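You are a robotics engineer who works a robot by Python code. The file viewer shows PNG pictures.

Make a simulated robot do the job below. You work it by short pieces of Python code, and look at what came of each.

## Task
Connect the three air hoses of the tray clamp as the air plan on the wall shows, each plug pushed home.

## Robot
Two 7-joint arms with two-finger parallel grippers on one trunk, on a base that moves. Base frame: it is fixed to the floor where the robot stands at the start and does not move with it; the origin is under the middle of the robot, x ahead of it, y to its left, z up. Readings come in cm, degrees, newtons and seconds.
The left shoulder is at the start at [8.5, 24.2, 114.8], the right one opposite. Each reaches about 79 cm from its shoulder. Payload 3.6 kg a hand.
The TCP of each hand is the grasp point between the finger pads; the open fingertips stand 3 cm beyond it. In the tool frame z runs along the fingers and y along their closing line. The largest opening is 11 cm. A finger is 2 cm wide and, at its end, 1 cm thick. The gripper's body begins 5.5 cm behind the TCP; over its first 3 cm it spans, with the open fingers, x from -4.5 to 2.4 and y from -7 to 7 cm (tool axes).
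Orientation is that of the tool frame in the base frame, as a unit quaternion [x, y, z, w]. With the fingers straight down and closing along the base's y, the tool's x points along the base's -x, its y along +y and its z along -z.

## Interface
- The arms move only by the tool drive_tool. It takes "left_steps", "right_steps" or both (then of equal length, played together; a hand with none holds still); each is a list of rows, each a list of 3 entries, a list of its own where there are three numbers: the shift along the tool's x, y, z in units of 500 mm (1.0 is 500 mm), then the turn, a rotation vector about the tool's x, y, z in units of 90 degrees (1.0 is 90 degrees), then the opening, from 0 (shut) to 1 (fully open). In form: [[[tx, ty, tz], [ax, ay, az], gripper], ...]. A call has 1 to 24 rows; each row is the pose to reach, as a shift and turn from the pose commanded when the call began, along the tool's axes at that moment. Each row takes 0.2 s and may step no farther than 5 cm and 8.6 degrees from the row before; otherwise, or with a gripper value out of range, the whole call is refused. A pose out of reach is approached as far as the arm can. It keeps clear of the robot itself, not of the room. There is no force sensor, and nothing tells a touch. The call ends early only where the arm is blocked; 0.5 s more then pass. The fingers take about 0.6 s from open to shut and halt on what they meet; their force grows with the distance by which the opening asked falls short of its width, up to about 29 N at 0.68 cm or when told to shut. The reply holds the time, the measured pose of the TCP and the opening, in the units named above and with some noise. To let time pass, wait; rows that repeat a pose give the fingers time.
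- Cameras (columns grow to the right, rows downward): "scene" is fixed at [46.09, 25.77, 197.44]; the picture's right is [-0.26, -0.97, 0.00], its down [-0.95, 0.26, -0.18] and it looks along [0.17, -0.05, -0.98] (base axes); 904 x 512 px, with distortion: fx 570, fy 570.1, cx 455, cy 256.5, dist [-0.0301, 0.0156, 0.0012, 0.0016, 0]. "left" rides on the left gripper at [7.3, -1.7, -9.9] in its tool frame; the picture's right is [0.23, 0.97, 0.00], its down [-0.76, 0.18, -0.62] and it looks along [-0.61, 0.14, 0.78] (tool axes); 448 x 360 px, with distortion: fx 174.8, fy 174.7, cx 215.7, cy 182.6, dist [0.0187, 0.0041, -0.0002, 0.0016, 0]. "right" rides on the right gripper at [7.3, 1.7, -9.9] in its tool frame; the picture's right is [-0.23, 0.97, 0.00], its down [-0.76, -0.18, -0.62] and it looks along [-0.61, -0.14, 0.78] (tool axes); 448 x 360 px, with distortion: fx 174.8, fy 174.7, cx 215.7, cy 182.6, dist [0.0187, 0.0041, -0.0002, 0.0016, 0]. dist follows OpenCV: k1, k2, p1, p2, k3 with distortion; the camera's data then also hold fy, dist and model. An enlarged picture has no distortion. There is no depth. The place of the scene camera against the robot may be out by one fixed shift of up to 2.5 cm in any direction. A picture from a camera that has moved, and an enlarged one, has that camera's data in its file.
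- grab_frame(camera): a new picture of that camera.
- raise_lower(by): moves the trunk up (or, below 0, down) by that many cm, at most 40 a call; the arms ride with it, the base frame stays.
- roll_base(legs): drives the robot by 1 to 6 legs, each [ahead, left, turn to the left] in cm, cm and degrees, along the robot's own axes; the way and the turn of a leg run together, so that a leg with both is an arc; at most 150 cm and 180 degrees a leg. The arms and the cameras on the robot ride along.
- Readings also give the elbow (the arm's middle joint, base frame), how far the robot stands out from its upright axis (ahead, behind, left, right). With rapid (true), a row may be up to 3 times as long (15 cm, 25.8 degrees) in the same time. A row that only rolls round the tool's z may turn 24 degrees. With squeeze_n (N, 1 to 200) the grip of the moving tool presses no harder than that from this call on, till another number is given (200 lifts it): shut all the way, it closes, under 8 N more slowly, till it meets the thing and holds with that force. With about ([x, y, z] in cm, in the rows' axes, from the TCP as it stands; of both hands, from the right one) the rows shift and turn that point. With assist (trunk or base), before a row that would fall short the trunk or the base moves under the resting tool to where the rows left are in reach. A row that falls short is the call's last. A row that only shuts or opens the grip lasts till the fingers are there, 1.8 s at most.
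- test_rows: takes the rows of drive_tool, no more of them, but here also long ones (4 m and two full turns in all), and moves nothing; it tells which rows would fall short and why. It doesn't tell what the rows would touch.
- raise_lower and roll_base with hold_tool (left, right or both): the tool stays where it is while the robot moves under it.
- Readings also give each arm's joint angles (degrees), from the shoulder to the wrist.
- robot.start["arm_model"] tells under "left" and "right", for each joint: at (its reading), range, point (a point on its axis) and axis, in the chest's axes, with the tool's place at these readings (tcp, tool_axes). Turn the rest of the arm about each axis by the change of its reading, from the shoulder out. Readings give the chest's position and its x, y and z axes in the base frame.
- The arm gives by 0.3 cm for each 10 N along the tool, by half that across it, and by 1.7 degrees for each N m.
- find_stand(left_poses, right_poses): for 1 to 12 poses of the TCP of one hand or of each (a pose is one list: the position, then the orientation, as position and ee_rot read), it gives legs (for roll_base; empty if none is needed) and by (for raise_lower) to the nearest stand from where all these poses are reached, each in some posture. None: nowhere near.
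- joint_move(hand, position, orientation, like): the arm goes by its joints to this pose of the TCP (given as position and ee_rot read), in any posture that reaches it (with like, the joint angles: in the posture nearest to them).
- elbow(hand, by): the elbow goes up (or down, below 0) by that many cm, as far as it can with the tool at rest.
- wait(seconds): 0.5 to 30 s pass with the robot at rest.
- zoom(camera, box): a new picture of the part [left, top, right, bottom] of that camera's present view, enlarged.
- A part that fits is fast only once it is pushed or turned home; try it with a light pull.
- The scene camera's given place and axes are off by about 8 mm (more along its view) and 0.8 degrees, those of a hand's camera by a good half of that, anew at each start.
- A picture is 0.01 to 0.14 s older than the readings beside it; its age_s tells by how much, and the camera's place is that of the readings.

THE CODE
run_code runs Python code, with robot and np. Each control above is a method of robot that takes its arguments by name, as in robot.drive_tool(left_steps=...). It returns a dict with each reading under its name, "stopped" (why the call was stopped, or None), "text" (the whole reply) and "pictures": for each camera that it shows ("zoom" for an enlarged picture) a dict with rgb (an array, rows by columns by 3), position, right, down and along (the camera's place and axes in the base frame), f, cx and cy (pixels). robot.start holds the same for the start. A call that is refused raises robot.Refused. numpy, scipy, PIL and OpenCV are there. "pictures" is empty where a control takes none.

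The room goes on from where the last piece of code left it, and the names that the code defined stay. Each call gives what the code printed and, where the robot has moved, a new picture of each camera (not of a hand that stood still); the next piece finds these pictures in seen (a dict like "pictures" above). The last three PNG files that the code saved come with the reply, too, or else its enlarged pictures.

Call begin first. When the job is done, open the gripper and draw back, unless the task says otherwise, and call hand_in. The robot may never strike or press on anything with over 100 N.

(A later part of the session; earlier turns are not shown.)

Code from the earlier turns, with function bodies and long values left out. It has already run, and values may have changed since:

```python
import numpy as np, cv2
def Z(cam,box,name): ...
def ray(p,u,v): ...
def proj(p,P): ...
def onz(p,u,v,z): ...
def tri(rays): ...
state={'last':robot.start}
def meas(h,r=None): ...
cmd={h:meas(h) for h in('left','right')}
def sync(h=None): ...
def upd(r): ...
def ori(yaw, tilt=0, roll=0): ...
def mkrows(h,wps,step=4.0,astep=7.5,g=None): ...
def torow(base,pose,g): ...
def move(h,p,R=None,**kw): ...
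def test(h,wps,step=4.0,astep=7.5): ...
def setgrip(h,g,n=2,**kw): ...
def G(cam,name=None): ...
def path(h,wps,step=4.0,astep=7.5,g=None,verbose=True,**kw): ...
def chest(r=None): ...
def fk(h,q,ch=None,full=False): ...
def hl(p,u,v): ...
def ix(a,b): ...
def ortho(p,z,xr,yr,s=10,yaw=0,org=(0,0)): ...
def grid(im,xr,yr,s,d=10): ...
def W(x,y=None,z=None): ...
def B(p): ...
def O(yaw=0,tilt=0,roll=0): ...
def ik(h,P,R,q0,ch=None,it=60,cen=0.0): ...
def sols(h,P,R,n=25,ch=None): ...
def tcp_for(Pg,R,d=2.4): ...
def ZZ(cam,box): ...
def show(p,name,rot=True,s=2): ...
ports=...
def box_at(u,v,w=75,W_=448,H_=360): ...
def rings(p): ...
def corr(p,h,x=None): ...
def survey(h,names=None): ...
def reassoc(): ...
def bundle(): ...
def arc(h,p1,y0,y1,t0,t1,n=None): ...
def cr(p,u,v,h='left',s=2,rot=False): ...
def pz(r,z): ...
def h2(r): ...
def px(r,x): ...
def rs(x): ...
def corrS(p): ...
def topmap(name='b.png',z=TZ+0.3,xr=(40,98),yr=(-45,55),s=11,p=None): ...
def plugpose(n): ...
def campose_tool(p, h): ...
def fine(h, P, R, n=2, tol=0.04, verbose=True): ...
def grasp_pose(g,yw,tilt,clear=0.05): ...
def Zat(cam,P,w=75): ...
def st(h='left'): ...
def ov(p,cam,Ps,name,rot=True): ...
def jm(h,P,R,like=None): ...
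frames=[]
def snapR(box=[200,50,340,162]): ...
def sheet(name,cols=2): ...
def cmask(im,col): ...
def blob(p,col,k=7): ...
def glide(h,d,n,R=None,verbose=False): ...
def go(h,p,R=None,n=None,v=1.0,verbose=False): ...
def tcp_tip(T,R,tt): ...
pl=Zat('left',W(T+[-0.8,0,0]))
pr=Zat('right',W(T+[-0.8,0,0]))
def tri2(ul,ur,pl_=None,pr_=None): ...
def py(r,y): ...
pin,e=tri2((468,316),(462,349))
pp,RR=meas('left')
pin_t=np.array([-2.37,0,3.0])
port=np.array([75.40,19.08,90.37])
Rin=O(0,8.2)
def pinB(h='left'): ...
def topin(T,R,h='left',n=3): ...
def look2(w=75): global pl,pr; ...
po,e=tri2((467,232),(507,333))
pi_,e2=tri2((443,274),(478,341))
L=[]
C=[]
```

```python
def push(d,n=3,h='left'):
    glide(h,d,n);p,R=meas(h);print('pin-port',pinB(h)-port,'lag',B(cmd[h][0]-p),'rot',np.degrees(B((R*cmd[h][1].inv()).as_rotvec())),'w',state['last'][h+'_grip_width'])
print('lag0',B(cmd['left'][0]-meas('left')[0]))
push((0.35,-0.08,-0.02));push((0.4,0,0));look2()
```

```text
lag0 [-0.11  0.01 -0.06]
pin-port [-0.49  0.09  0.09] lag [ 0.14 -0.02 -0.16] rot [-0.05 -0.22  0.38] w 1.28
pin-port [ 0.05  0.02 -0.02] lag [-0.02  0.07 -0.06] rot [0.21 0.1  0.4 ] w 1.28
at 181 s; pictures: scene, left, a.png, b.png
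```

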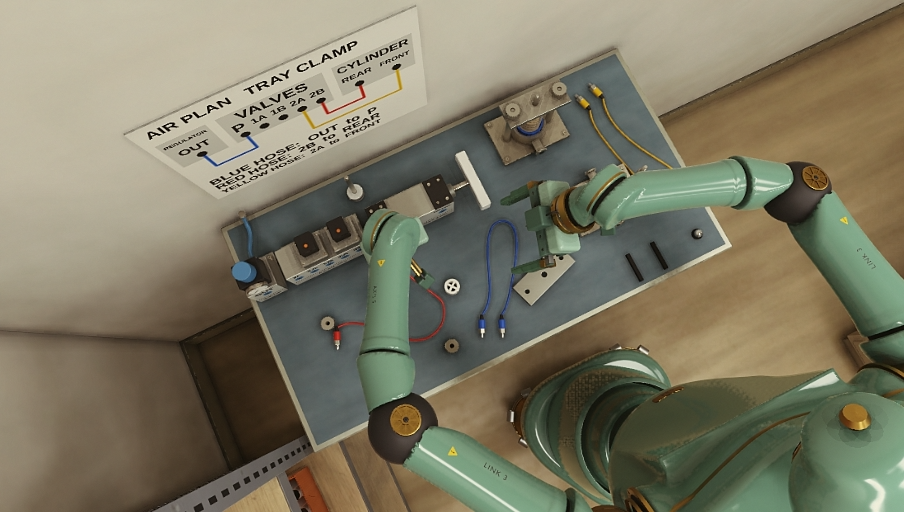

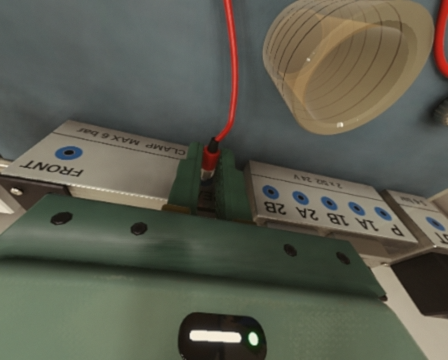

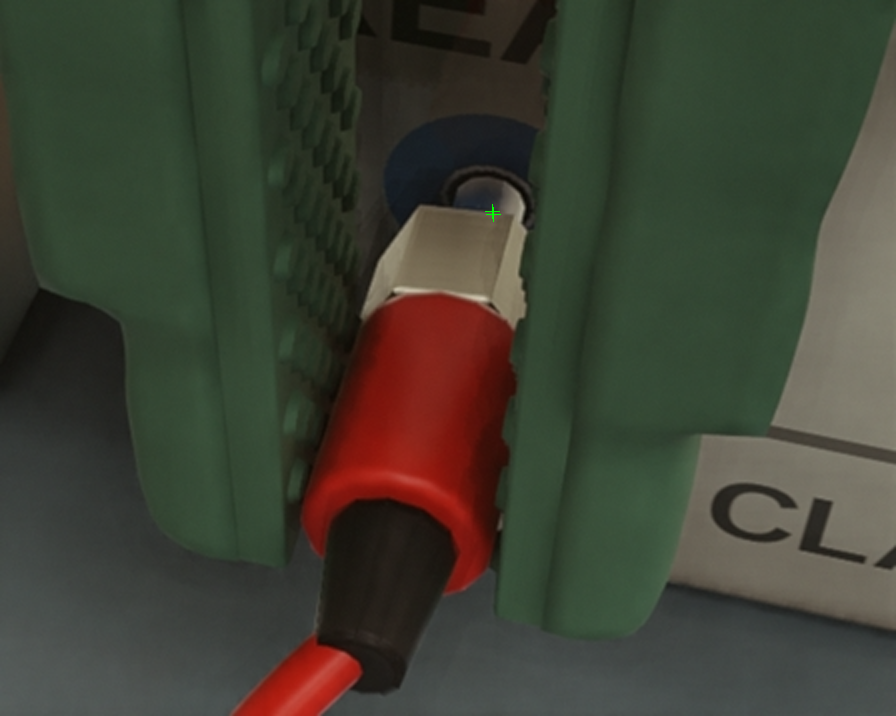

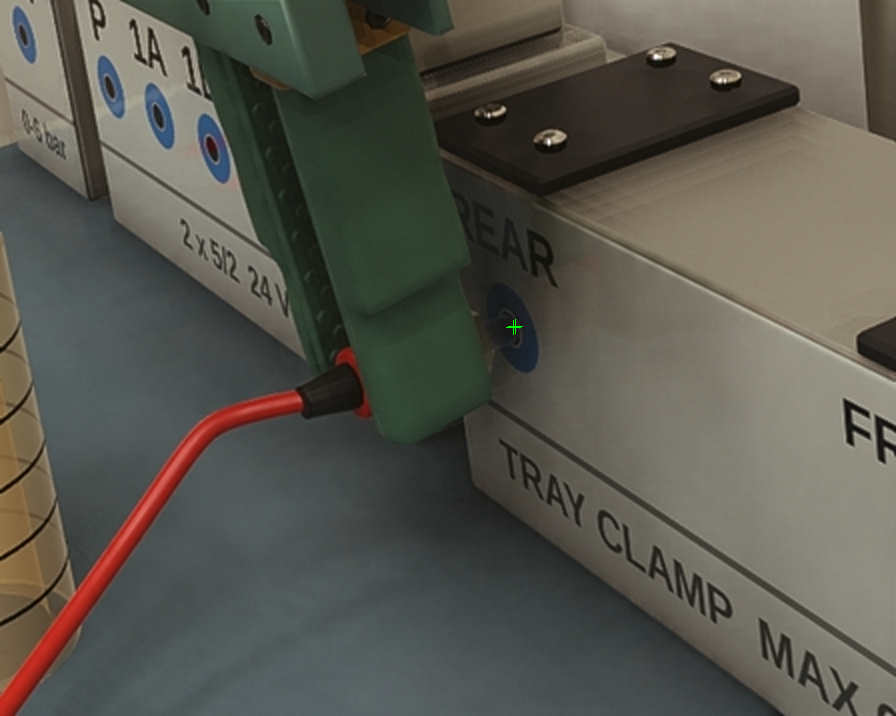

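```python
def fixbox(cam,P,w=75):
    f=corr(G(cam),cam);u,v=proj(f,P)[0];return box_at(u,v,w)
LB=[172,128,247,188]
def snapL(): p=ZZ('left',LB);frames.append(p['rgb'][::-1,::-1]);return p
snapL()
for d in (0.35,0.3,0.2,0.2,0.2):
    push((d,0,0));snapL()
sheet('c.png',3);look2()
```

```text
pin-port [0.1  0.05 0.19] lag [ 0.27  0.03 -0.28] rot [0.13 0.34 0.28] w 1.28
pin-port [0.19 0.08 0.07] lag [ 0.48 -0.01 -0.17] rot [0.15 0.46 0.16] w 1.28
pin-port [0.51 0.04 0.01] lag [ 0.36  0.03 -0.11] rot [0.15 0.46 0.16] w 1.28
pin-port [0.72 0.06 0.12] lag [ 0.34  0.01 -0.22] rot [0.15 0.46 0.16] w 1.28
pin-port [0.72 0.07 0.12] lag [ 0.53  0.   -0.23] rot [0.16 0.68 0.28] w 1.28
at 185 s; pictures: scene, left, c.png, a.png, b.png
```

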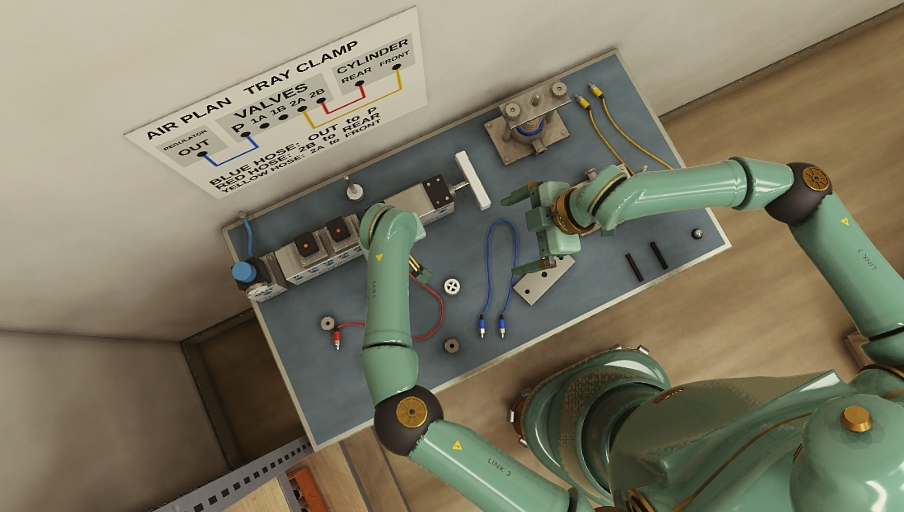

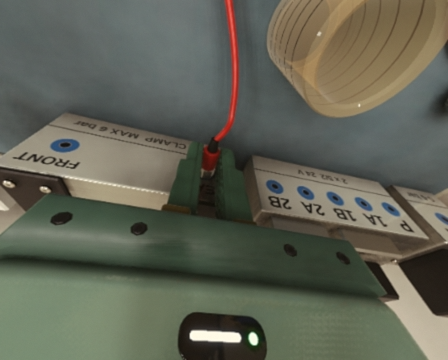

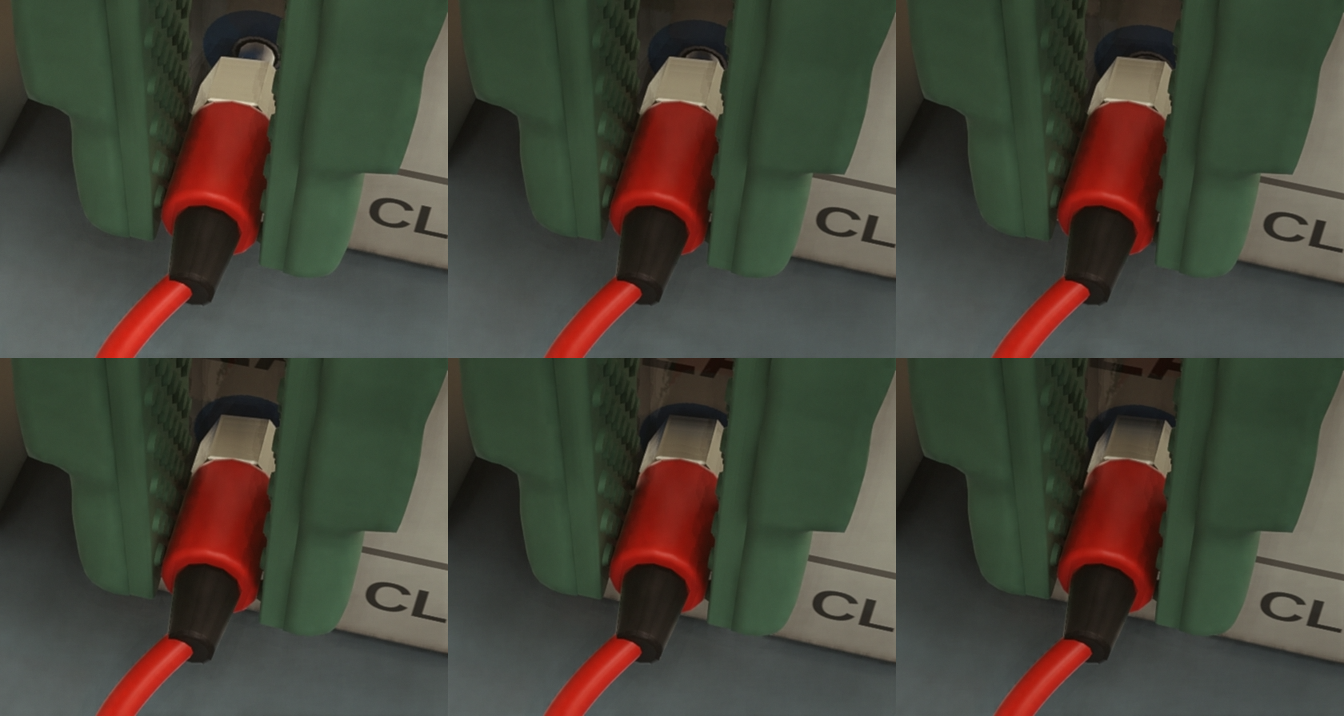

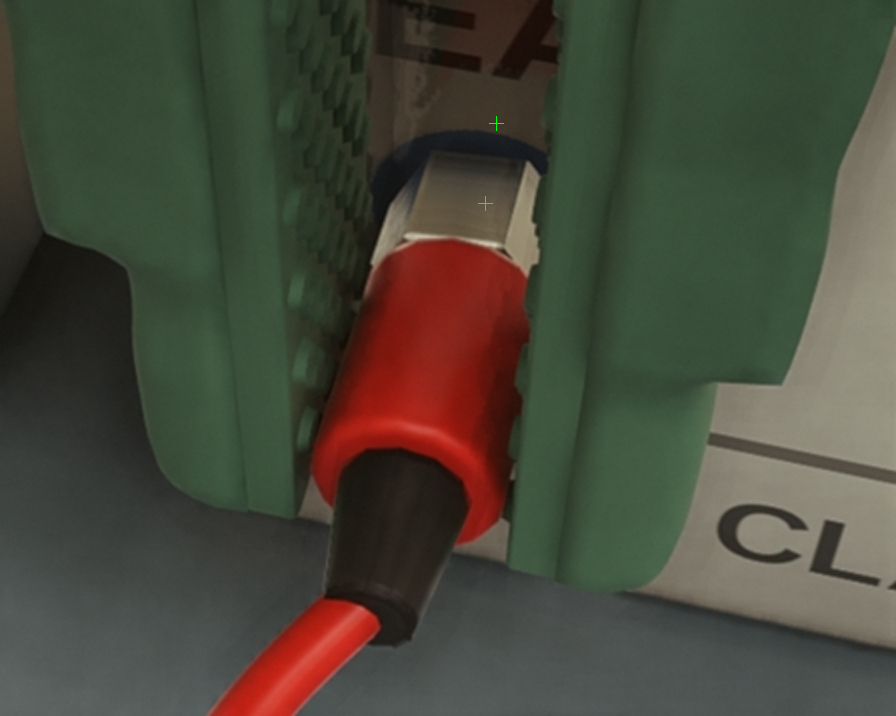

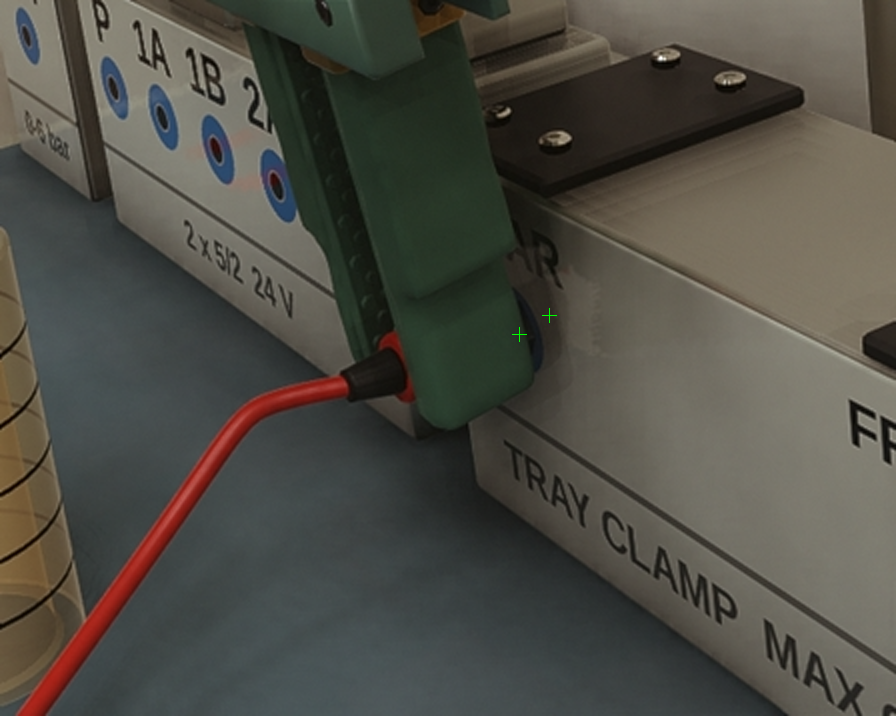

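```python
push((0.2,0,0));snapL()
push((-0.6,0,0.1));snapL()
push((-0.2,0,0));snapL()
push((-0.15,0,0));snapL()
sheet('c.png',2)
```

```text
pin-port [0.73 0.07 0.1 ] lag [ 0.71  0.01 -0.23] rot [0.19 1.03 0.28] w 1.28
pin-port [0.73 0.06 0.1 ] lag [ 0.13  0.01 -0.1 ] rot [0.25 0.45 0.29] w 1.28
pin-port [0.74 0.07 0.11] lag [-0.06  0.01 -0.09] rot [ 0.2  -0.01  0.4 ] w 1.28
pin-port [0.74 0.07 0.11] lag [-0.2   0.01 -0.08] rot [ 0.19 -0.12  0.39] w 1.28
at 188 s; pictures: scene, c.png
```

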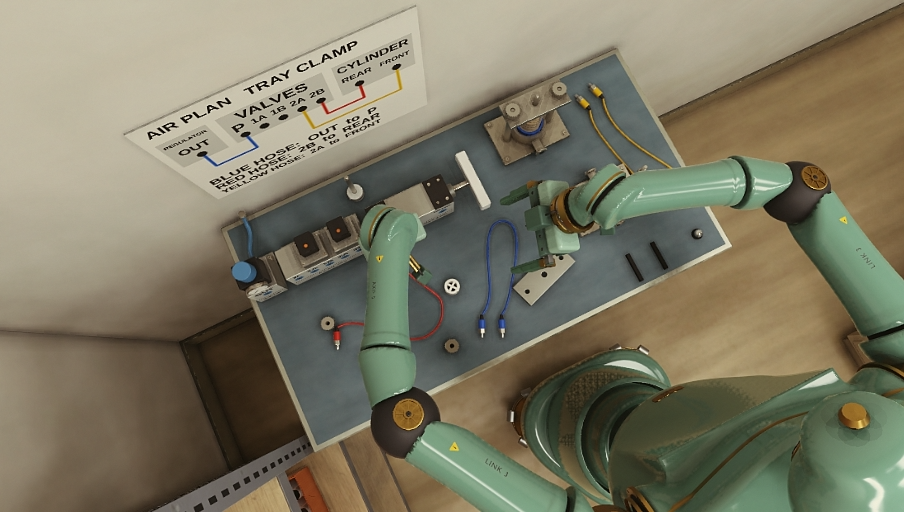

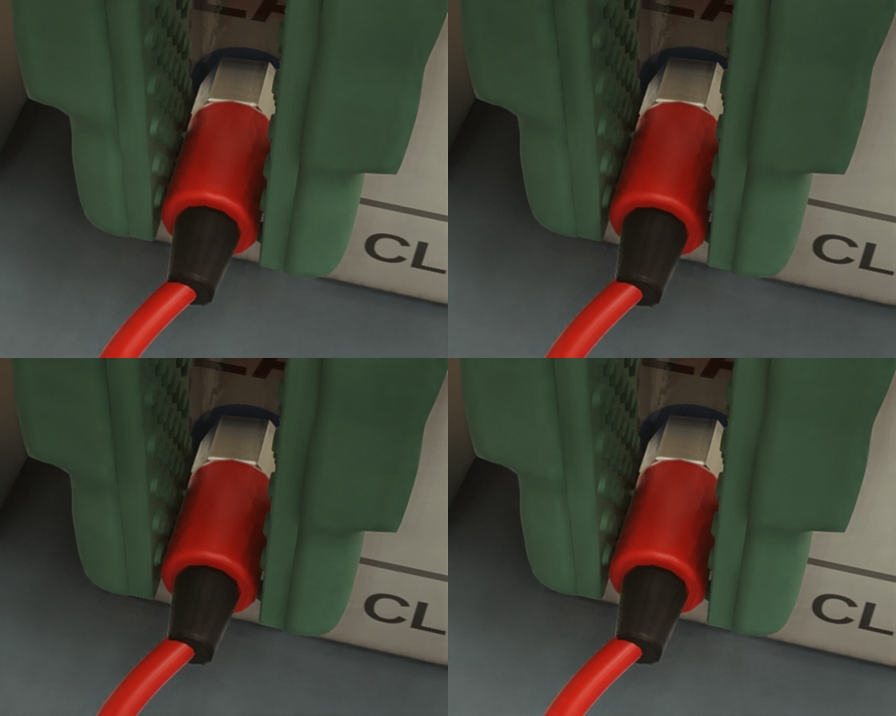

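```python
push((0.2,0,0.05))
setgrip('left',0.26,n=3)
glide('left',(-0.8,0,6),6);st()
pr=Zat('right',W(port+[-1.5,0,0]));show(pr,'a.png')
go('left',(66,26,104),O(-30,10),v=2.5)
path('left',arc('left',(62,35,102),-30,-170,10,10));st()
upd(robot.wait(seconds=0.5))
pl=Zat('left',W(61.5,36.5,86.6));show(pl,'b.png',False)
pr=Zat('right',W(61.5,36.5,86.6));show(pr,'c.png',True)
```

```text
pin-port [0.74 0.05 0.11] lag [-0.01  0.01 -0.04] rot [-0.01  0.13  0.27] w 1.28
left width 2.89 None
left B [72.54 19.23 99.19] elbow B [ 43.22  28.81 123.51] J [105.8, 41.2, -111.6, 69.7, 121.6, -82.7, 51.2] left extent 36.4
left at [ 54.48  45.71 102.14] err [ 0.06 -0.19  0.14] rot err [-0.23 -0.13  0.25] w 2.89 J [96.4, 59.8, -87.8, 66.1, 136.2, -125.3, -119.0]
left B [ 62.02  34.8  102.14] elbow B [ 36.3   35.92 120.25] J [96.4, 59.8, -87.8, 66.1, 136.2, -125.3, -119.0] left extent 43.4
at 198 s; pictures: scene, left, a.png, b.png, c.png
```

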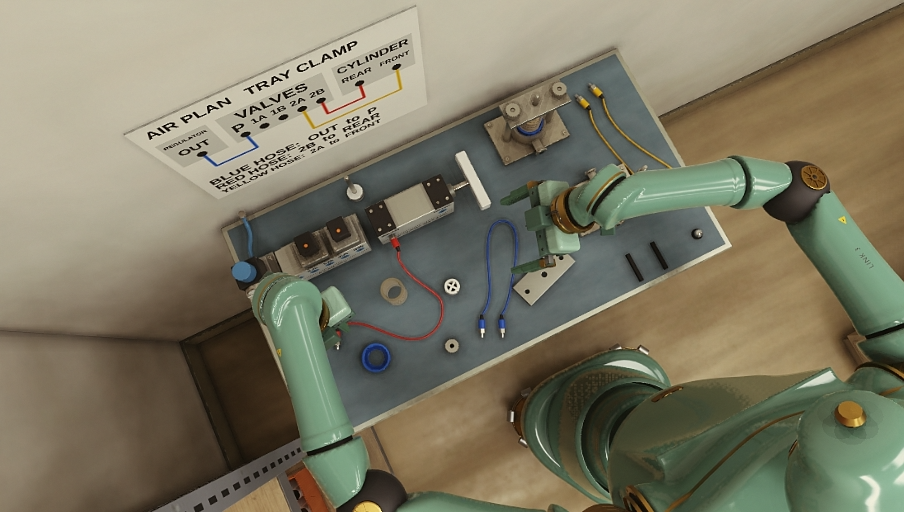

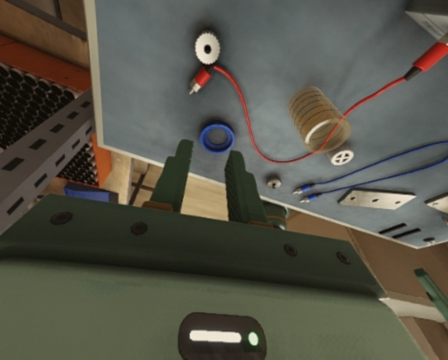

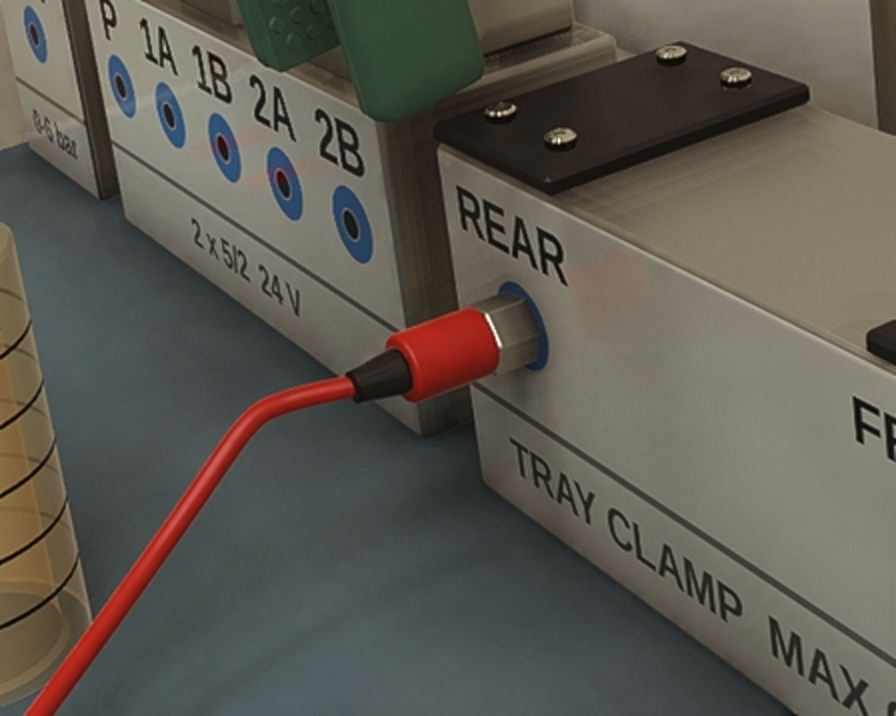

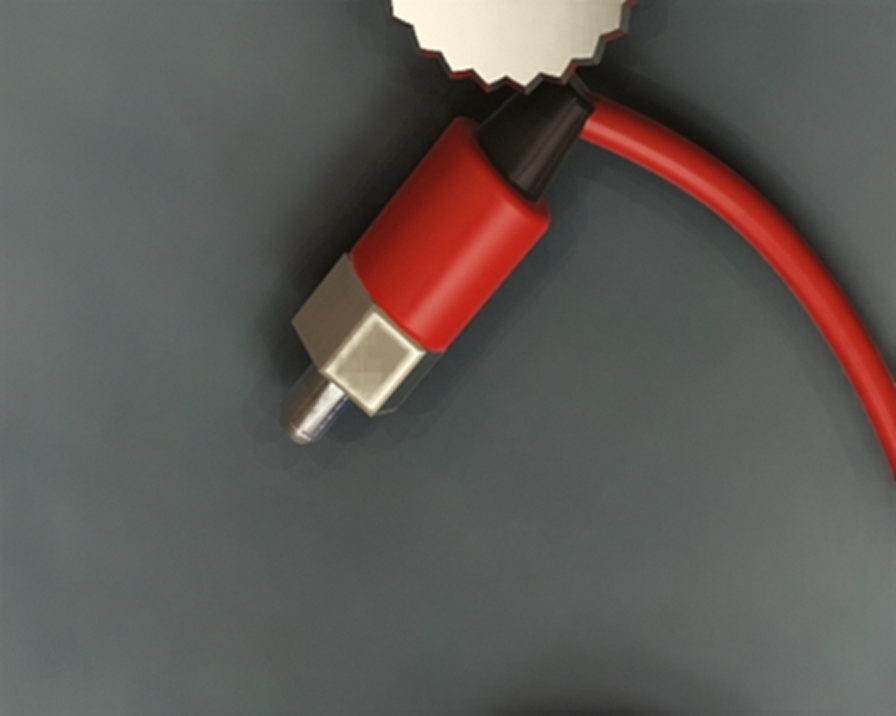

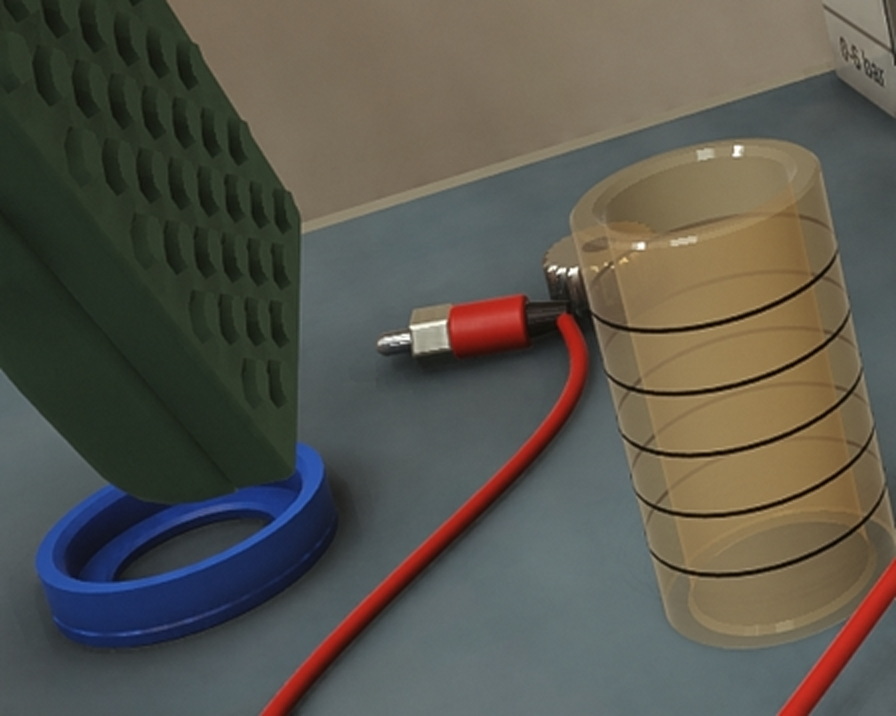

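```python
pin,e=tri([cr(pl,305,420),cr(pr,391,344,'right',rot=True)]);rear,e2=tri([cr(pl,568,92),cr(pr,568,315,'right',rot=True)]);print(B(pin),e,B(rear),e2)
pin=B(pz(cr(pl,305,420),86.6));rear=B(pz(cr(pl,568,92),86.6));print(pin,rear,np.linalg.norm(pin-rear))
def gp(pin,rear,back=2.45):
    d=pin-rear;d[2]=0;d/=np.linalg.norm(d);g=pin-d*back;g[2]=86.6;return g,np.degrees(np.arctan2(d[1],d[0]))
g,yw=gp(pin,rear);yw=yw-360 if yw>90 else yw;print(g,yw)
Pg,Rg,dg=grasp_pose(g,yw,10)
print(test('left',[(Pg+[0,0,8],Rg),(Pg,Rg)]))
move('left',Pg+[0,0,8],Rg,g=0.26);move('left',Pg+[0,0,2.2],Rg,step=2);upd(robot.wait(seconds=0.5));st()
pl=Zat('left',W(g));ov(pl,'left',[W(pin),W(rear),W(g)],'a.png')
```

```text
[60.46 37.67 86.74] [0.17 0.17] [64.34 36.29 86.56] [0.13 0.13]
[60.21 37.71 86.6 ] [64.22 36.32 86.6 ] 4.239748922079286
[62.53 36.9  86.6 ] -199.11963330971875
every row is in reach
left at [55.12 47.65 97.18] err [ 0.08 -0.15  0.  ] rot err [-0.16  0.14 -0.09] w 2.89 J [88.0, 57.0, -83.3, 61.7, 124.0, -118.8, -154.4]
left at [55.16 47.56 91.47] err [ 0.12 -0.24  0.09] rot err [-0.26  0.15  0.04] w 2.89 J [80.7, 54.6, -81.8, 57.7, 117.5, -109.6, -160.5]
left B [63.02 36.49 91.51] elbow B [ 37.61  34.18 115.75] J [80.7, 54.7, -81.8, 57.9, 117.5, -109.5, -160.5] left extent 42.7
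at 200 s; pictures: scene, left, a.png
```

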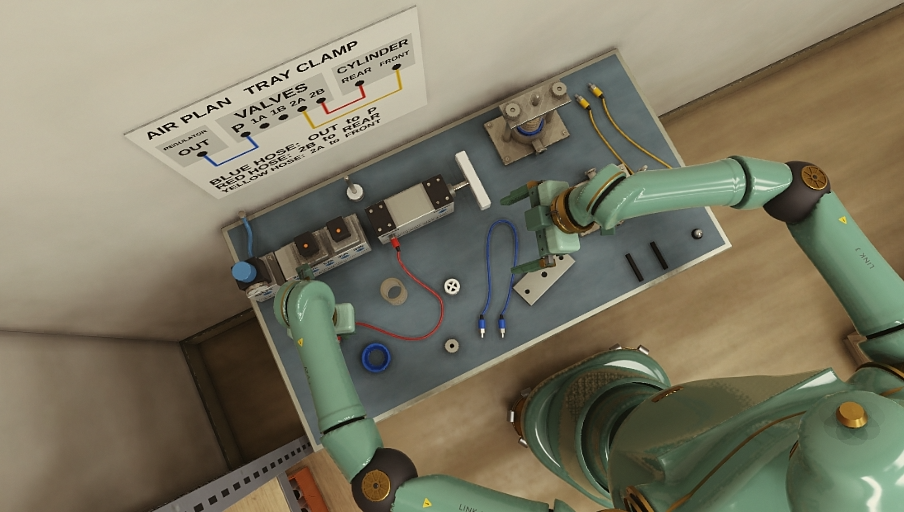

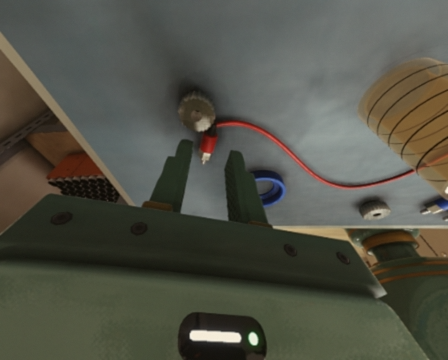

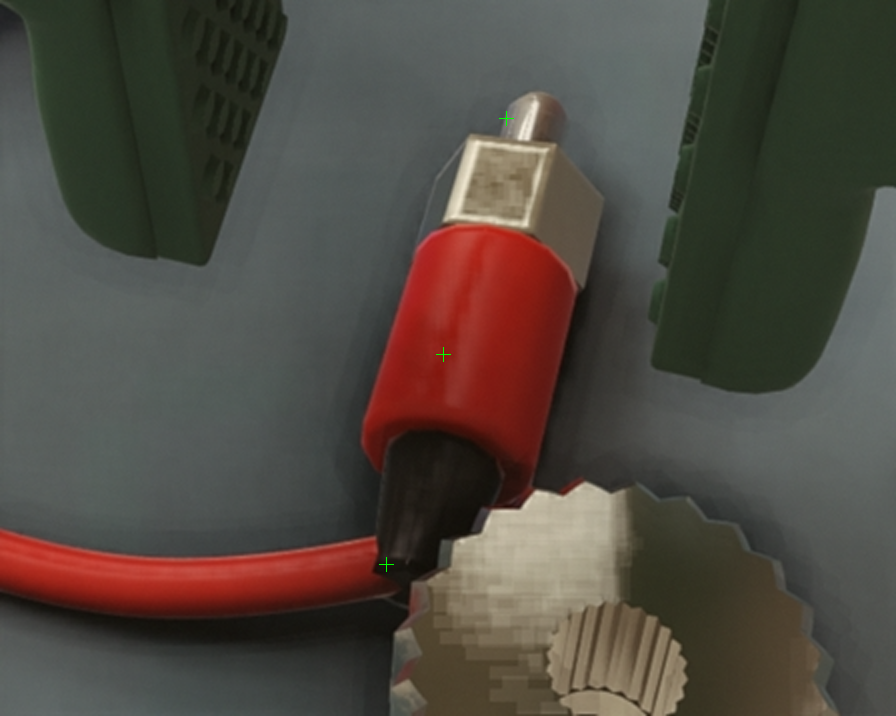

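```python
def rel(h,P,R,**kw):
    p,Rm=meas(h);return move(h,cmd[h][0]+(P-p),R*Rm.inv()*cmd[h][1],verbose=False,**kw)
def refine(upin,urear,tilt,h='left',p_=None,back=2.45):
    p_=p_ or pl
    pin=B(pz(cr(p_,*upin,h,rot=True),86.6));rear=B(pz(cr(p_,*urear,h,rot=True),86.6));g,yw=gp(pin,rear,back);print('plug',pin,rear,np.linalg.norm(pin-rear),yw)
    Pg,Rg,dg=grasp_pose(g,yw,tilt);return g,Pg,Rg,dg,Rg.inv().apply(W(pin)-Pg)
g,Pg,Rg,dg,pin_t=refine((534,125),(416,578),10);print(pin_t)
rel('left',Pg+[0,0,1.0],Rg,step=1);rel('left',Pg,Rg,step=0.5);st();print(B(Pg))
pl=Zat('left',W(g));show(pl,'a.png')
setgrip('left',0.16,n=2);setgrip('left',0.0,n=4);st()
snapL()
glide('left',(-0.5,0,2.5),6);snapL();snapR([200,100,340,212]);snapR([200,100,340,212]);sheet('b.png')
```

```text
plug [60.31 37.93 86.6 ] [64.34 36.51 86.6 ] 4.2666170941795 160.6800810106082
[-2.41 -0.    3.04]
left B [63.04 36.84 89.2 ] elbow B [ 38.17  33.62 113.98] J [78.1, 53.2, -81.2, 54.9, 115.2, -106.2, -164.1] left extent 43.0
[63.05 36.96 89.18]
left width 1.76 None
left width 1.28 None
left B [63.16 36.91 89.3 ] elbow B [ 38.17  33.62 113.98] J [78.1, 53.1, -81.1, 54.6, 115.2, -106.3, -164.2] left extent 43.0
at 206 s; pictures: scene, left, a.png, b.png
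```

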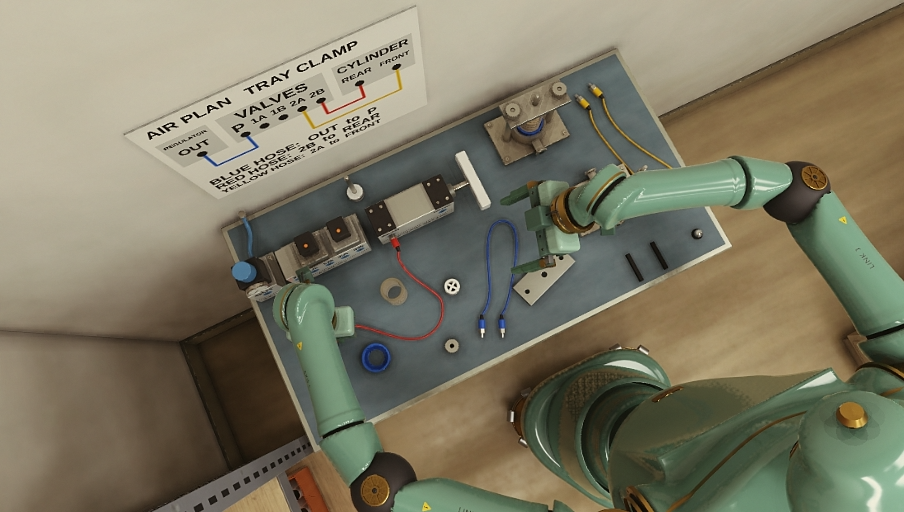

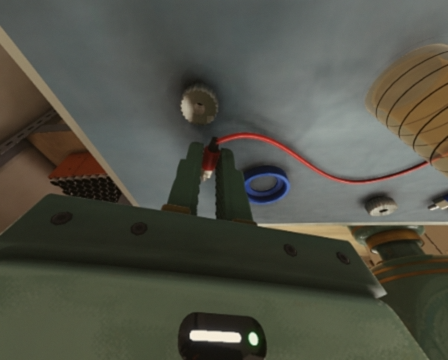

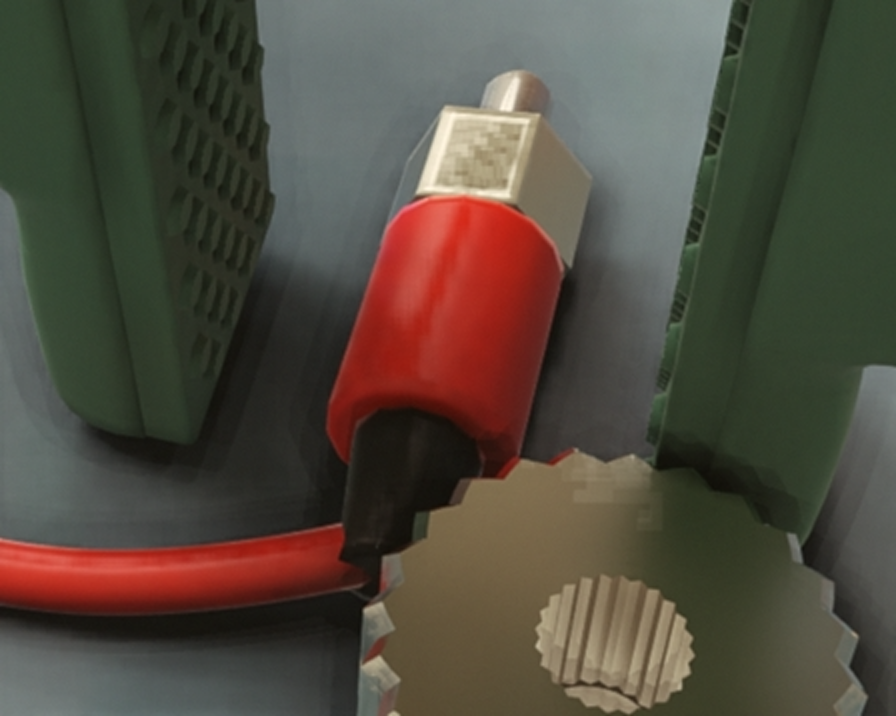

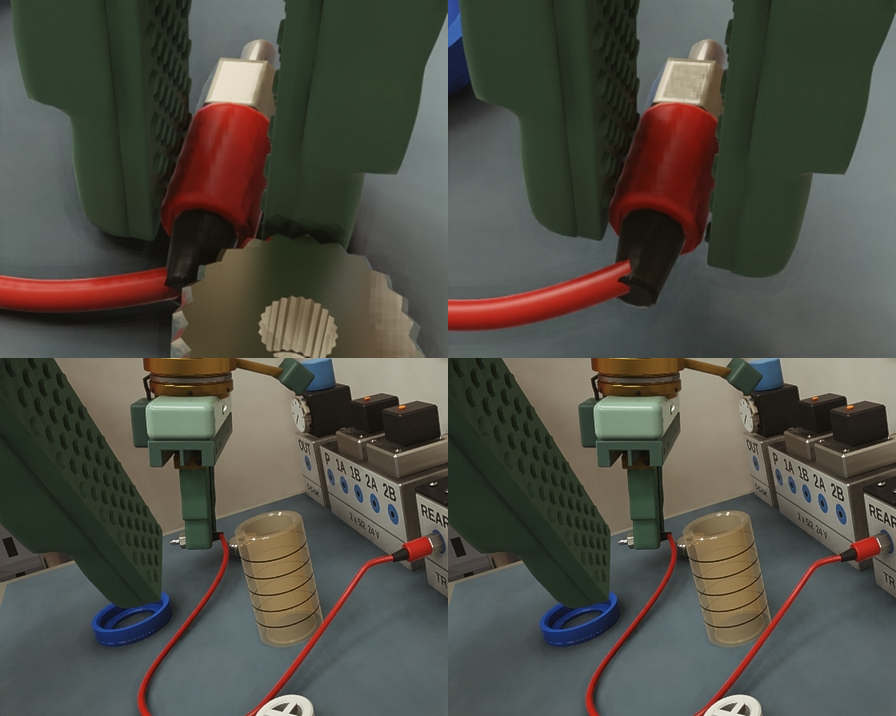

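```python
BR=[200,85,340,197]
go('left',(59,34,102),v=1.2);snapR(BR)
path('left',arc('left',(59,34,102),-199,-90,10,10),astep=6);snapR(BR)
path('left',arc('left',(60,33,101),-90,0,10,10),astep=6);snapR(BR)
go('left',(68,31,97),O(0,10));snapR(BR);st()
sheet('a.png')
```

```text
left at [ 51.66  44.31 102.18] err [-0.   -0.05  0.18] rot err [-0.19  0.04  0.21] w 1.28 J [100.6, 72.7, -94.1, 82.5, 134.7, -105.8, -46.7]
left at [ 52.9   43.49 101.04] err [ 0.07 -0.08  0.04] rot err [ 0.11  0.1  -0.21] w 1.28 J [105.4, 75.2, -101.4, 95.3, 115.5, -92.0, 47.8]
left B [68.15 30.84 97.04] elbow B [ 36.69  35.55 120.54] J [97.6, 58.5, -100.9, 74.3, 114.3, -83.5, 40.3] left extent 42.4
at 220 s; pictures: scene, left, a.png
```

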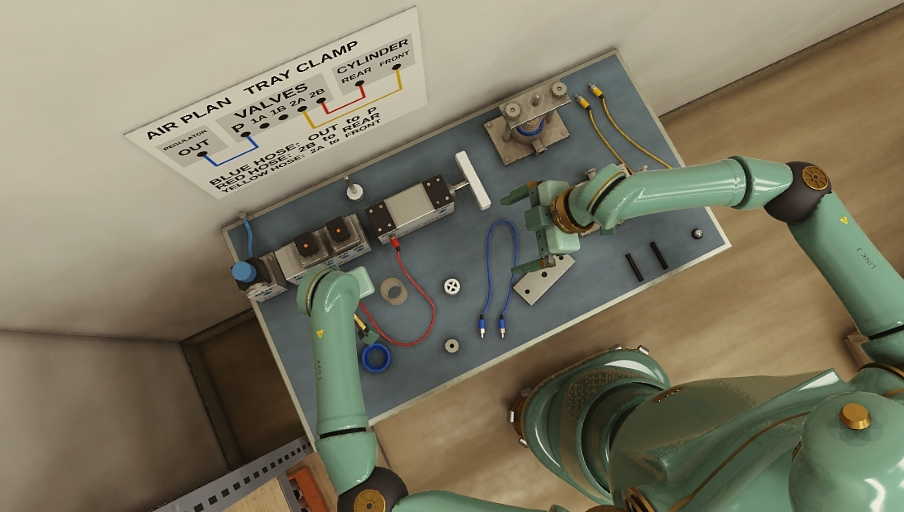

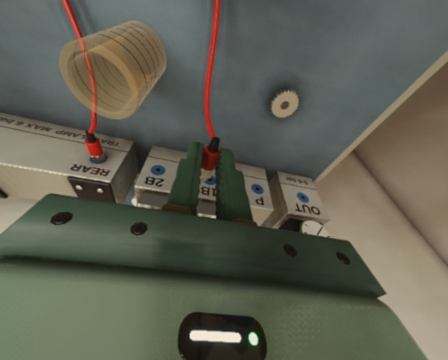

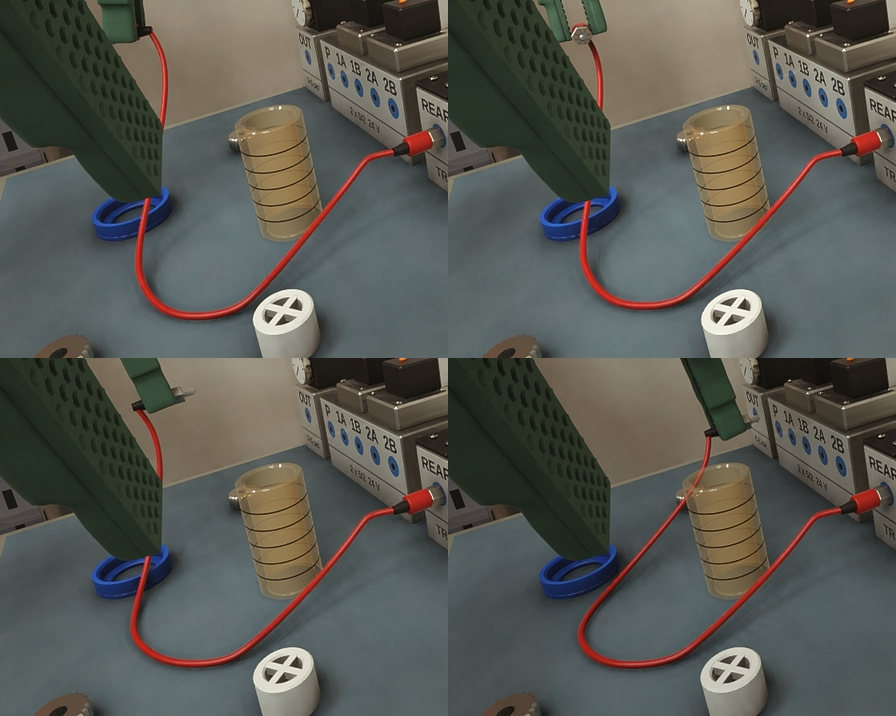

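```python
port=B(ports['2B'])+[0,0.05,-0.1];Rin=O(0,9)
go('left',B(tcp_tip(port+[-1.5,1.5,1],Rin,pin_t)),Rin)
topin(port+[-1.1,0,0],Rin,n=1);upd(robot.wait(seconds=0.5));st();look2()
```

```text
fine err B [0.14 0.06 0.1 ] [ 0.32 -0.19  0.15]
pin-port [-0.95  0.08  0.11]
left B [71.57 25.8  93.1 ] elbow B [ 40.98  31.53 119.19] J [95.0, 47.6, -104.1, 65.9, 113.9, -78.4, 41.3] left extent 38.6
at 224 s; pictures: scene, left, a.png, b.png
```

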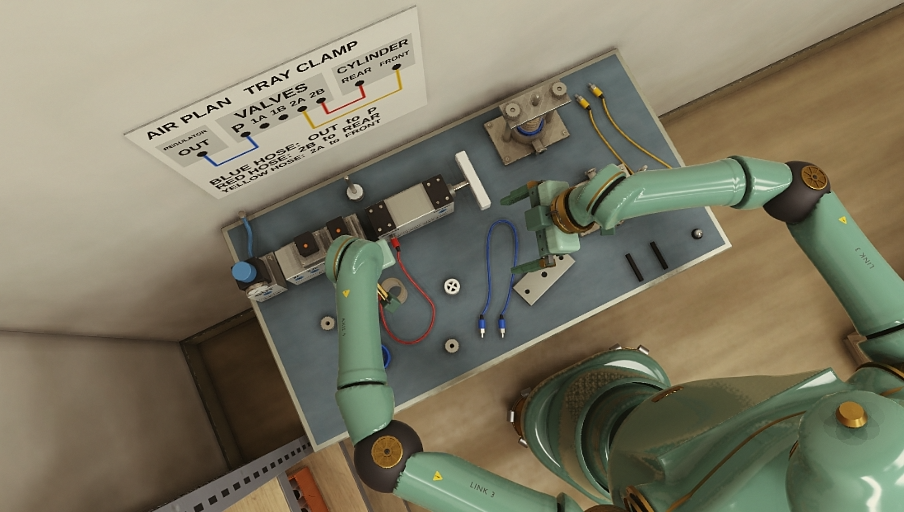

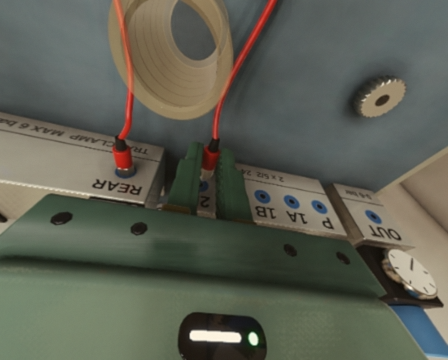

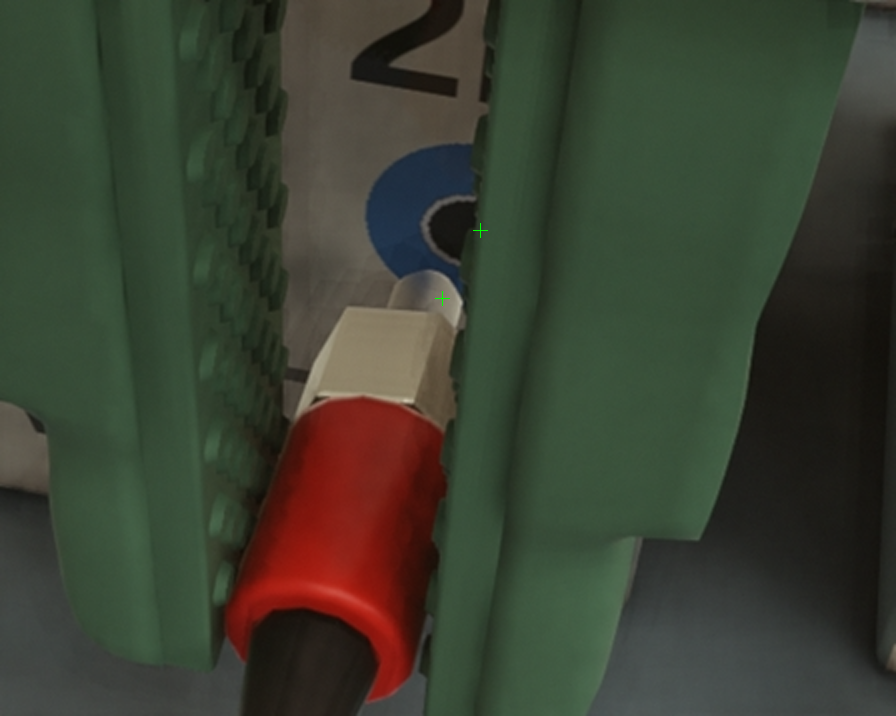

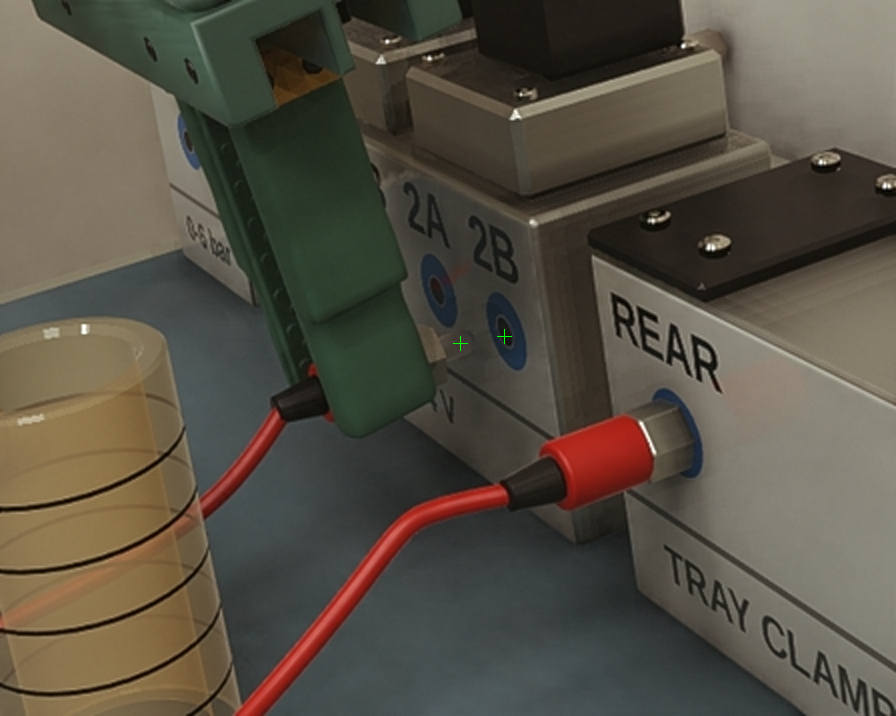

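```python
def offs(upo_l,upo_r,upi_l,upi_r,urear_r=None):
    global port,pin_t
    po,e=tri2(upo_l,upo_r);pi_,e2=tri2(upi_l,upi_r);print('port',po,'pin',pi_,'diff',pi_-po,e,e2)
    pp,RR=meas('left');pin_t=RR.inv().apply(W(pi_)-pp);port=po;print('pin_t',pin_t)
    if urear_r is not None:
        a_=py(cr(pr,*urear_r,'right',rot=True),pi_[1]);b_=py(cr(pr,*upi_r,'right',rot=True),pi_[1]);print('slope up',np.degrees(np.arctan2(b_[2]-a_[2],b_[0]-a_[0])),np.linalg.norm(a_-b_))
    return pi_-po
d=offs((471,231),(506,331),(425,305),(460,342),(275,409))
push((-d[0]-0.45,-d[1],-d[2]));snapL()
push((0.5,0,0));snapL();sheet('c.png');look2()
```

```text
port [75.47 25.76 90.38] pin [74.47 25.94 90.42] diff [-1.    0.19  0.04] [0.06 0.06] [0.04 0.04]
pin_t [-2.42  0.12  3.12]
slope up 0.6916706607918236 4.279362952131623
pin-port [-0.46 -0.03 -0.14] lag [-0.07  0.2  -0.1 ] rot [-0.14 -0.07  0.36] w 1.28
pin-port [-0.19 -0.02 -0.1 ] lag [ 0.14  0.18 -0.15] rot [-0.24  0.17  0.35] w 1.25
at 226 s; pictures: scene, left, c.png, a.png, b.png
```

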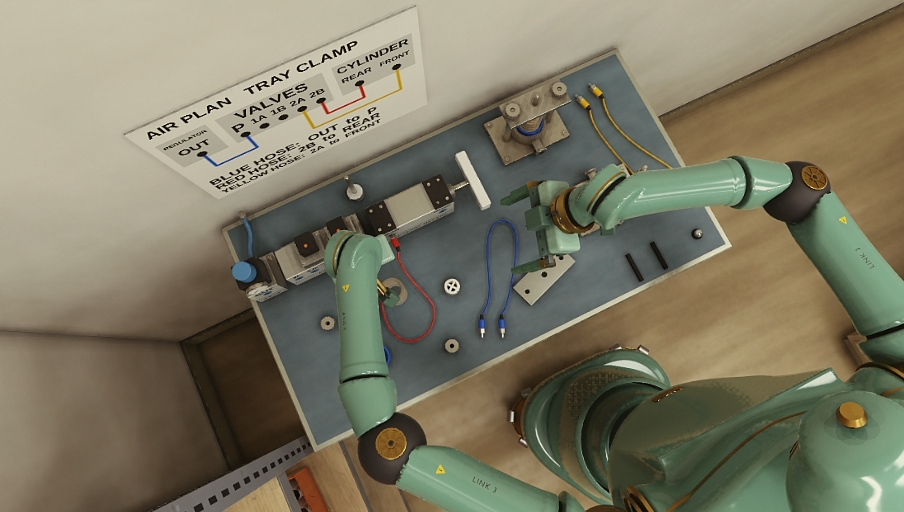

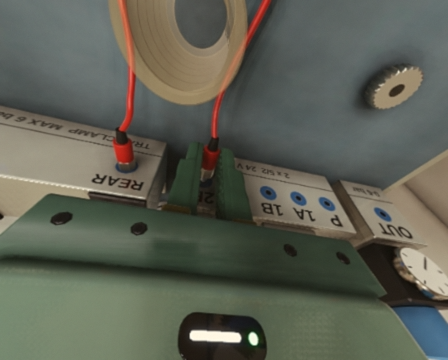

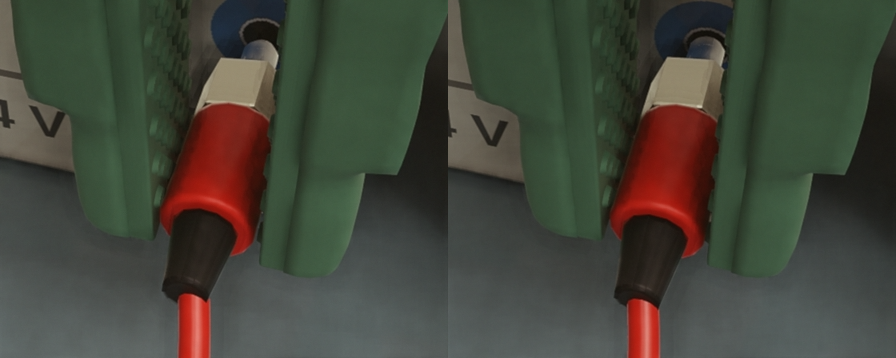

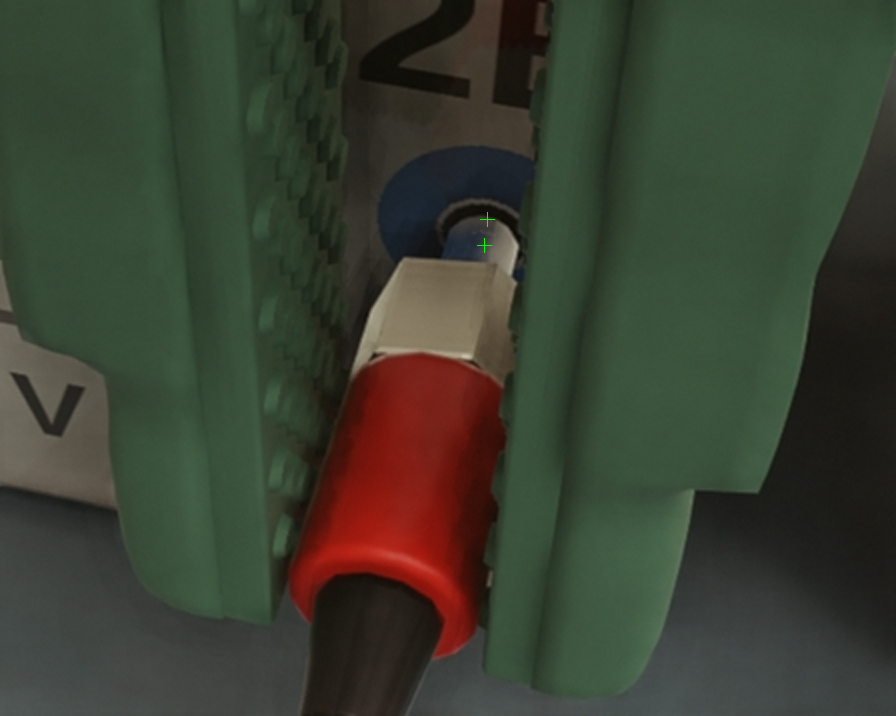

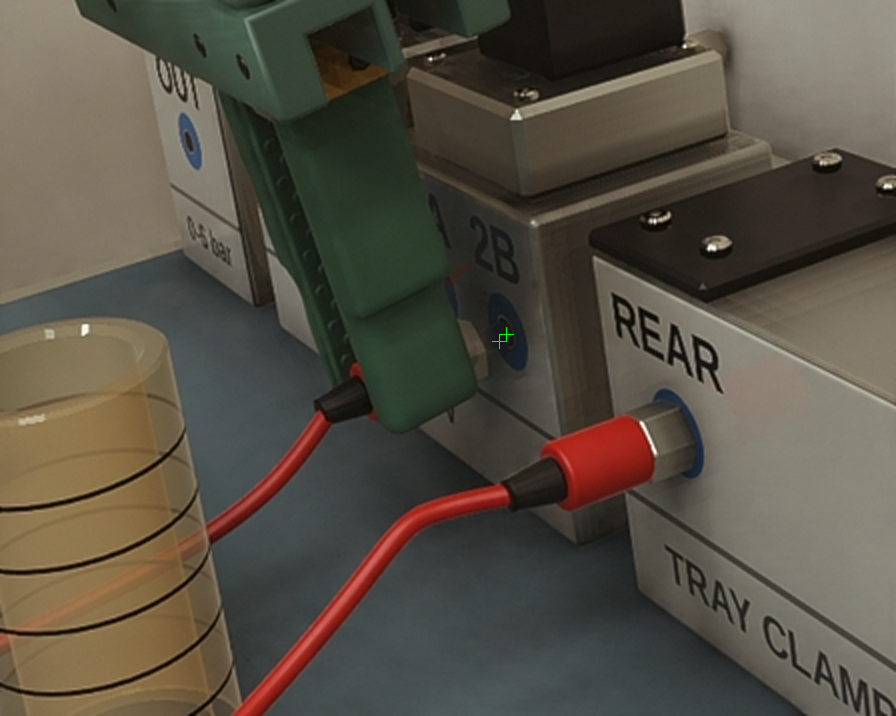

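```python
push((0.1,0,0.1));snapL()
push((0.3,0,0));snapL()
push((0.3,0,0));snapL()
sheet('c.png',3)
```

```text
pin-port [-0.11  0.09 -0.13] lag [ 0.17  0.08 -0.01] rot [0.11 0.03 0.14] w 1.25
pin-port [-0.03  0.05 -0.3 ] lag [0.37 0.11 0.13] rot [0.05 0.5  0.02] w 1.25
pin-port [ 0.18  0.08 -0.12] lag [ 0.44  0.09 -0.06] rot [0.19 0.71 0.03] w 1.25
at 228 s; pictures: scene, left, c.png
```

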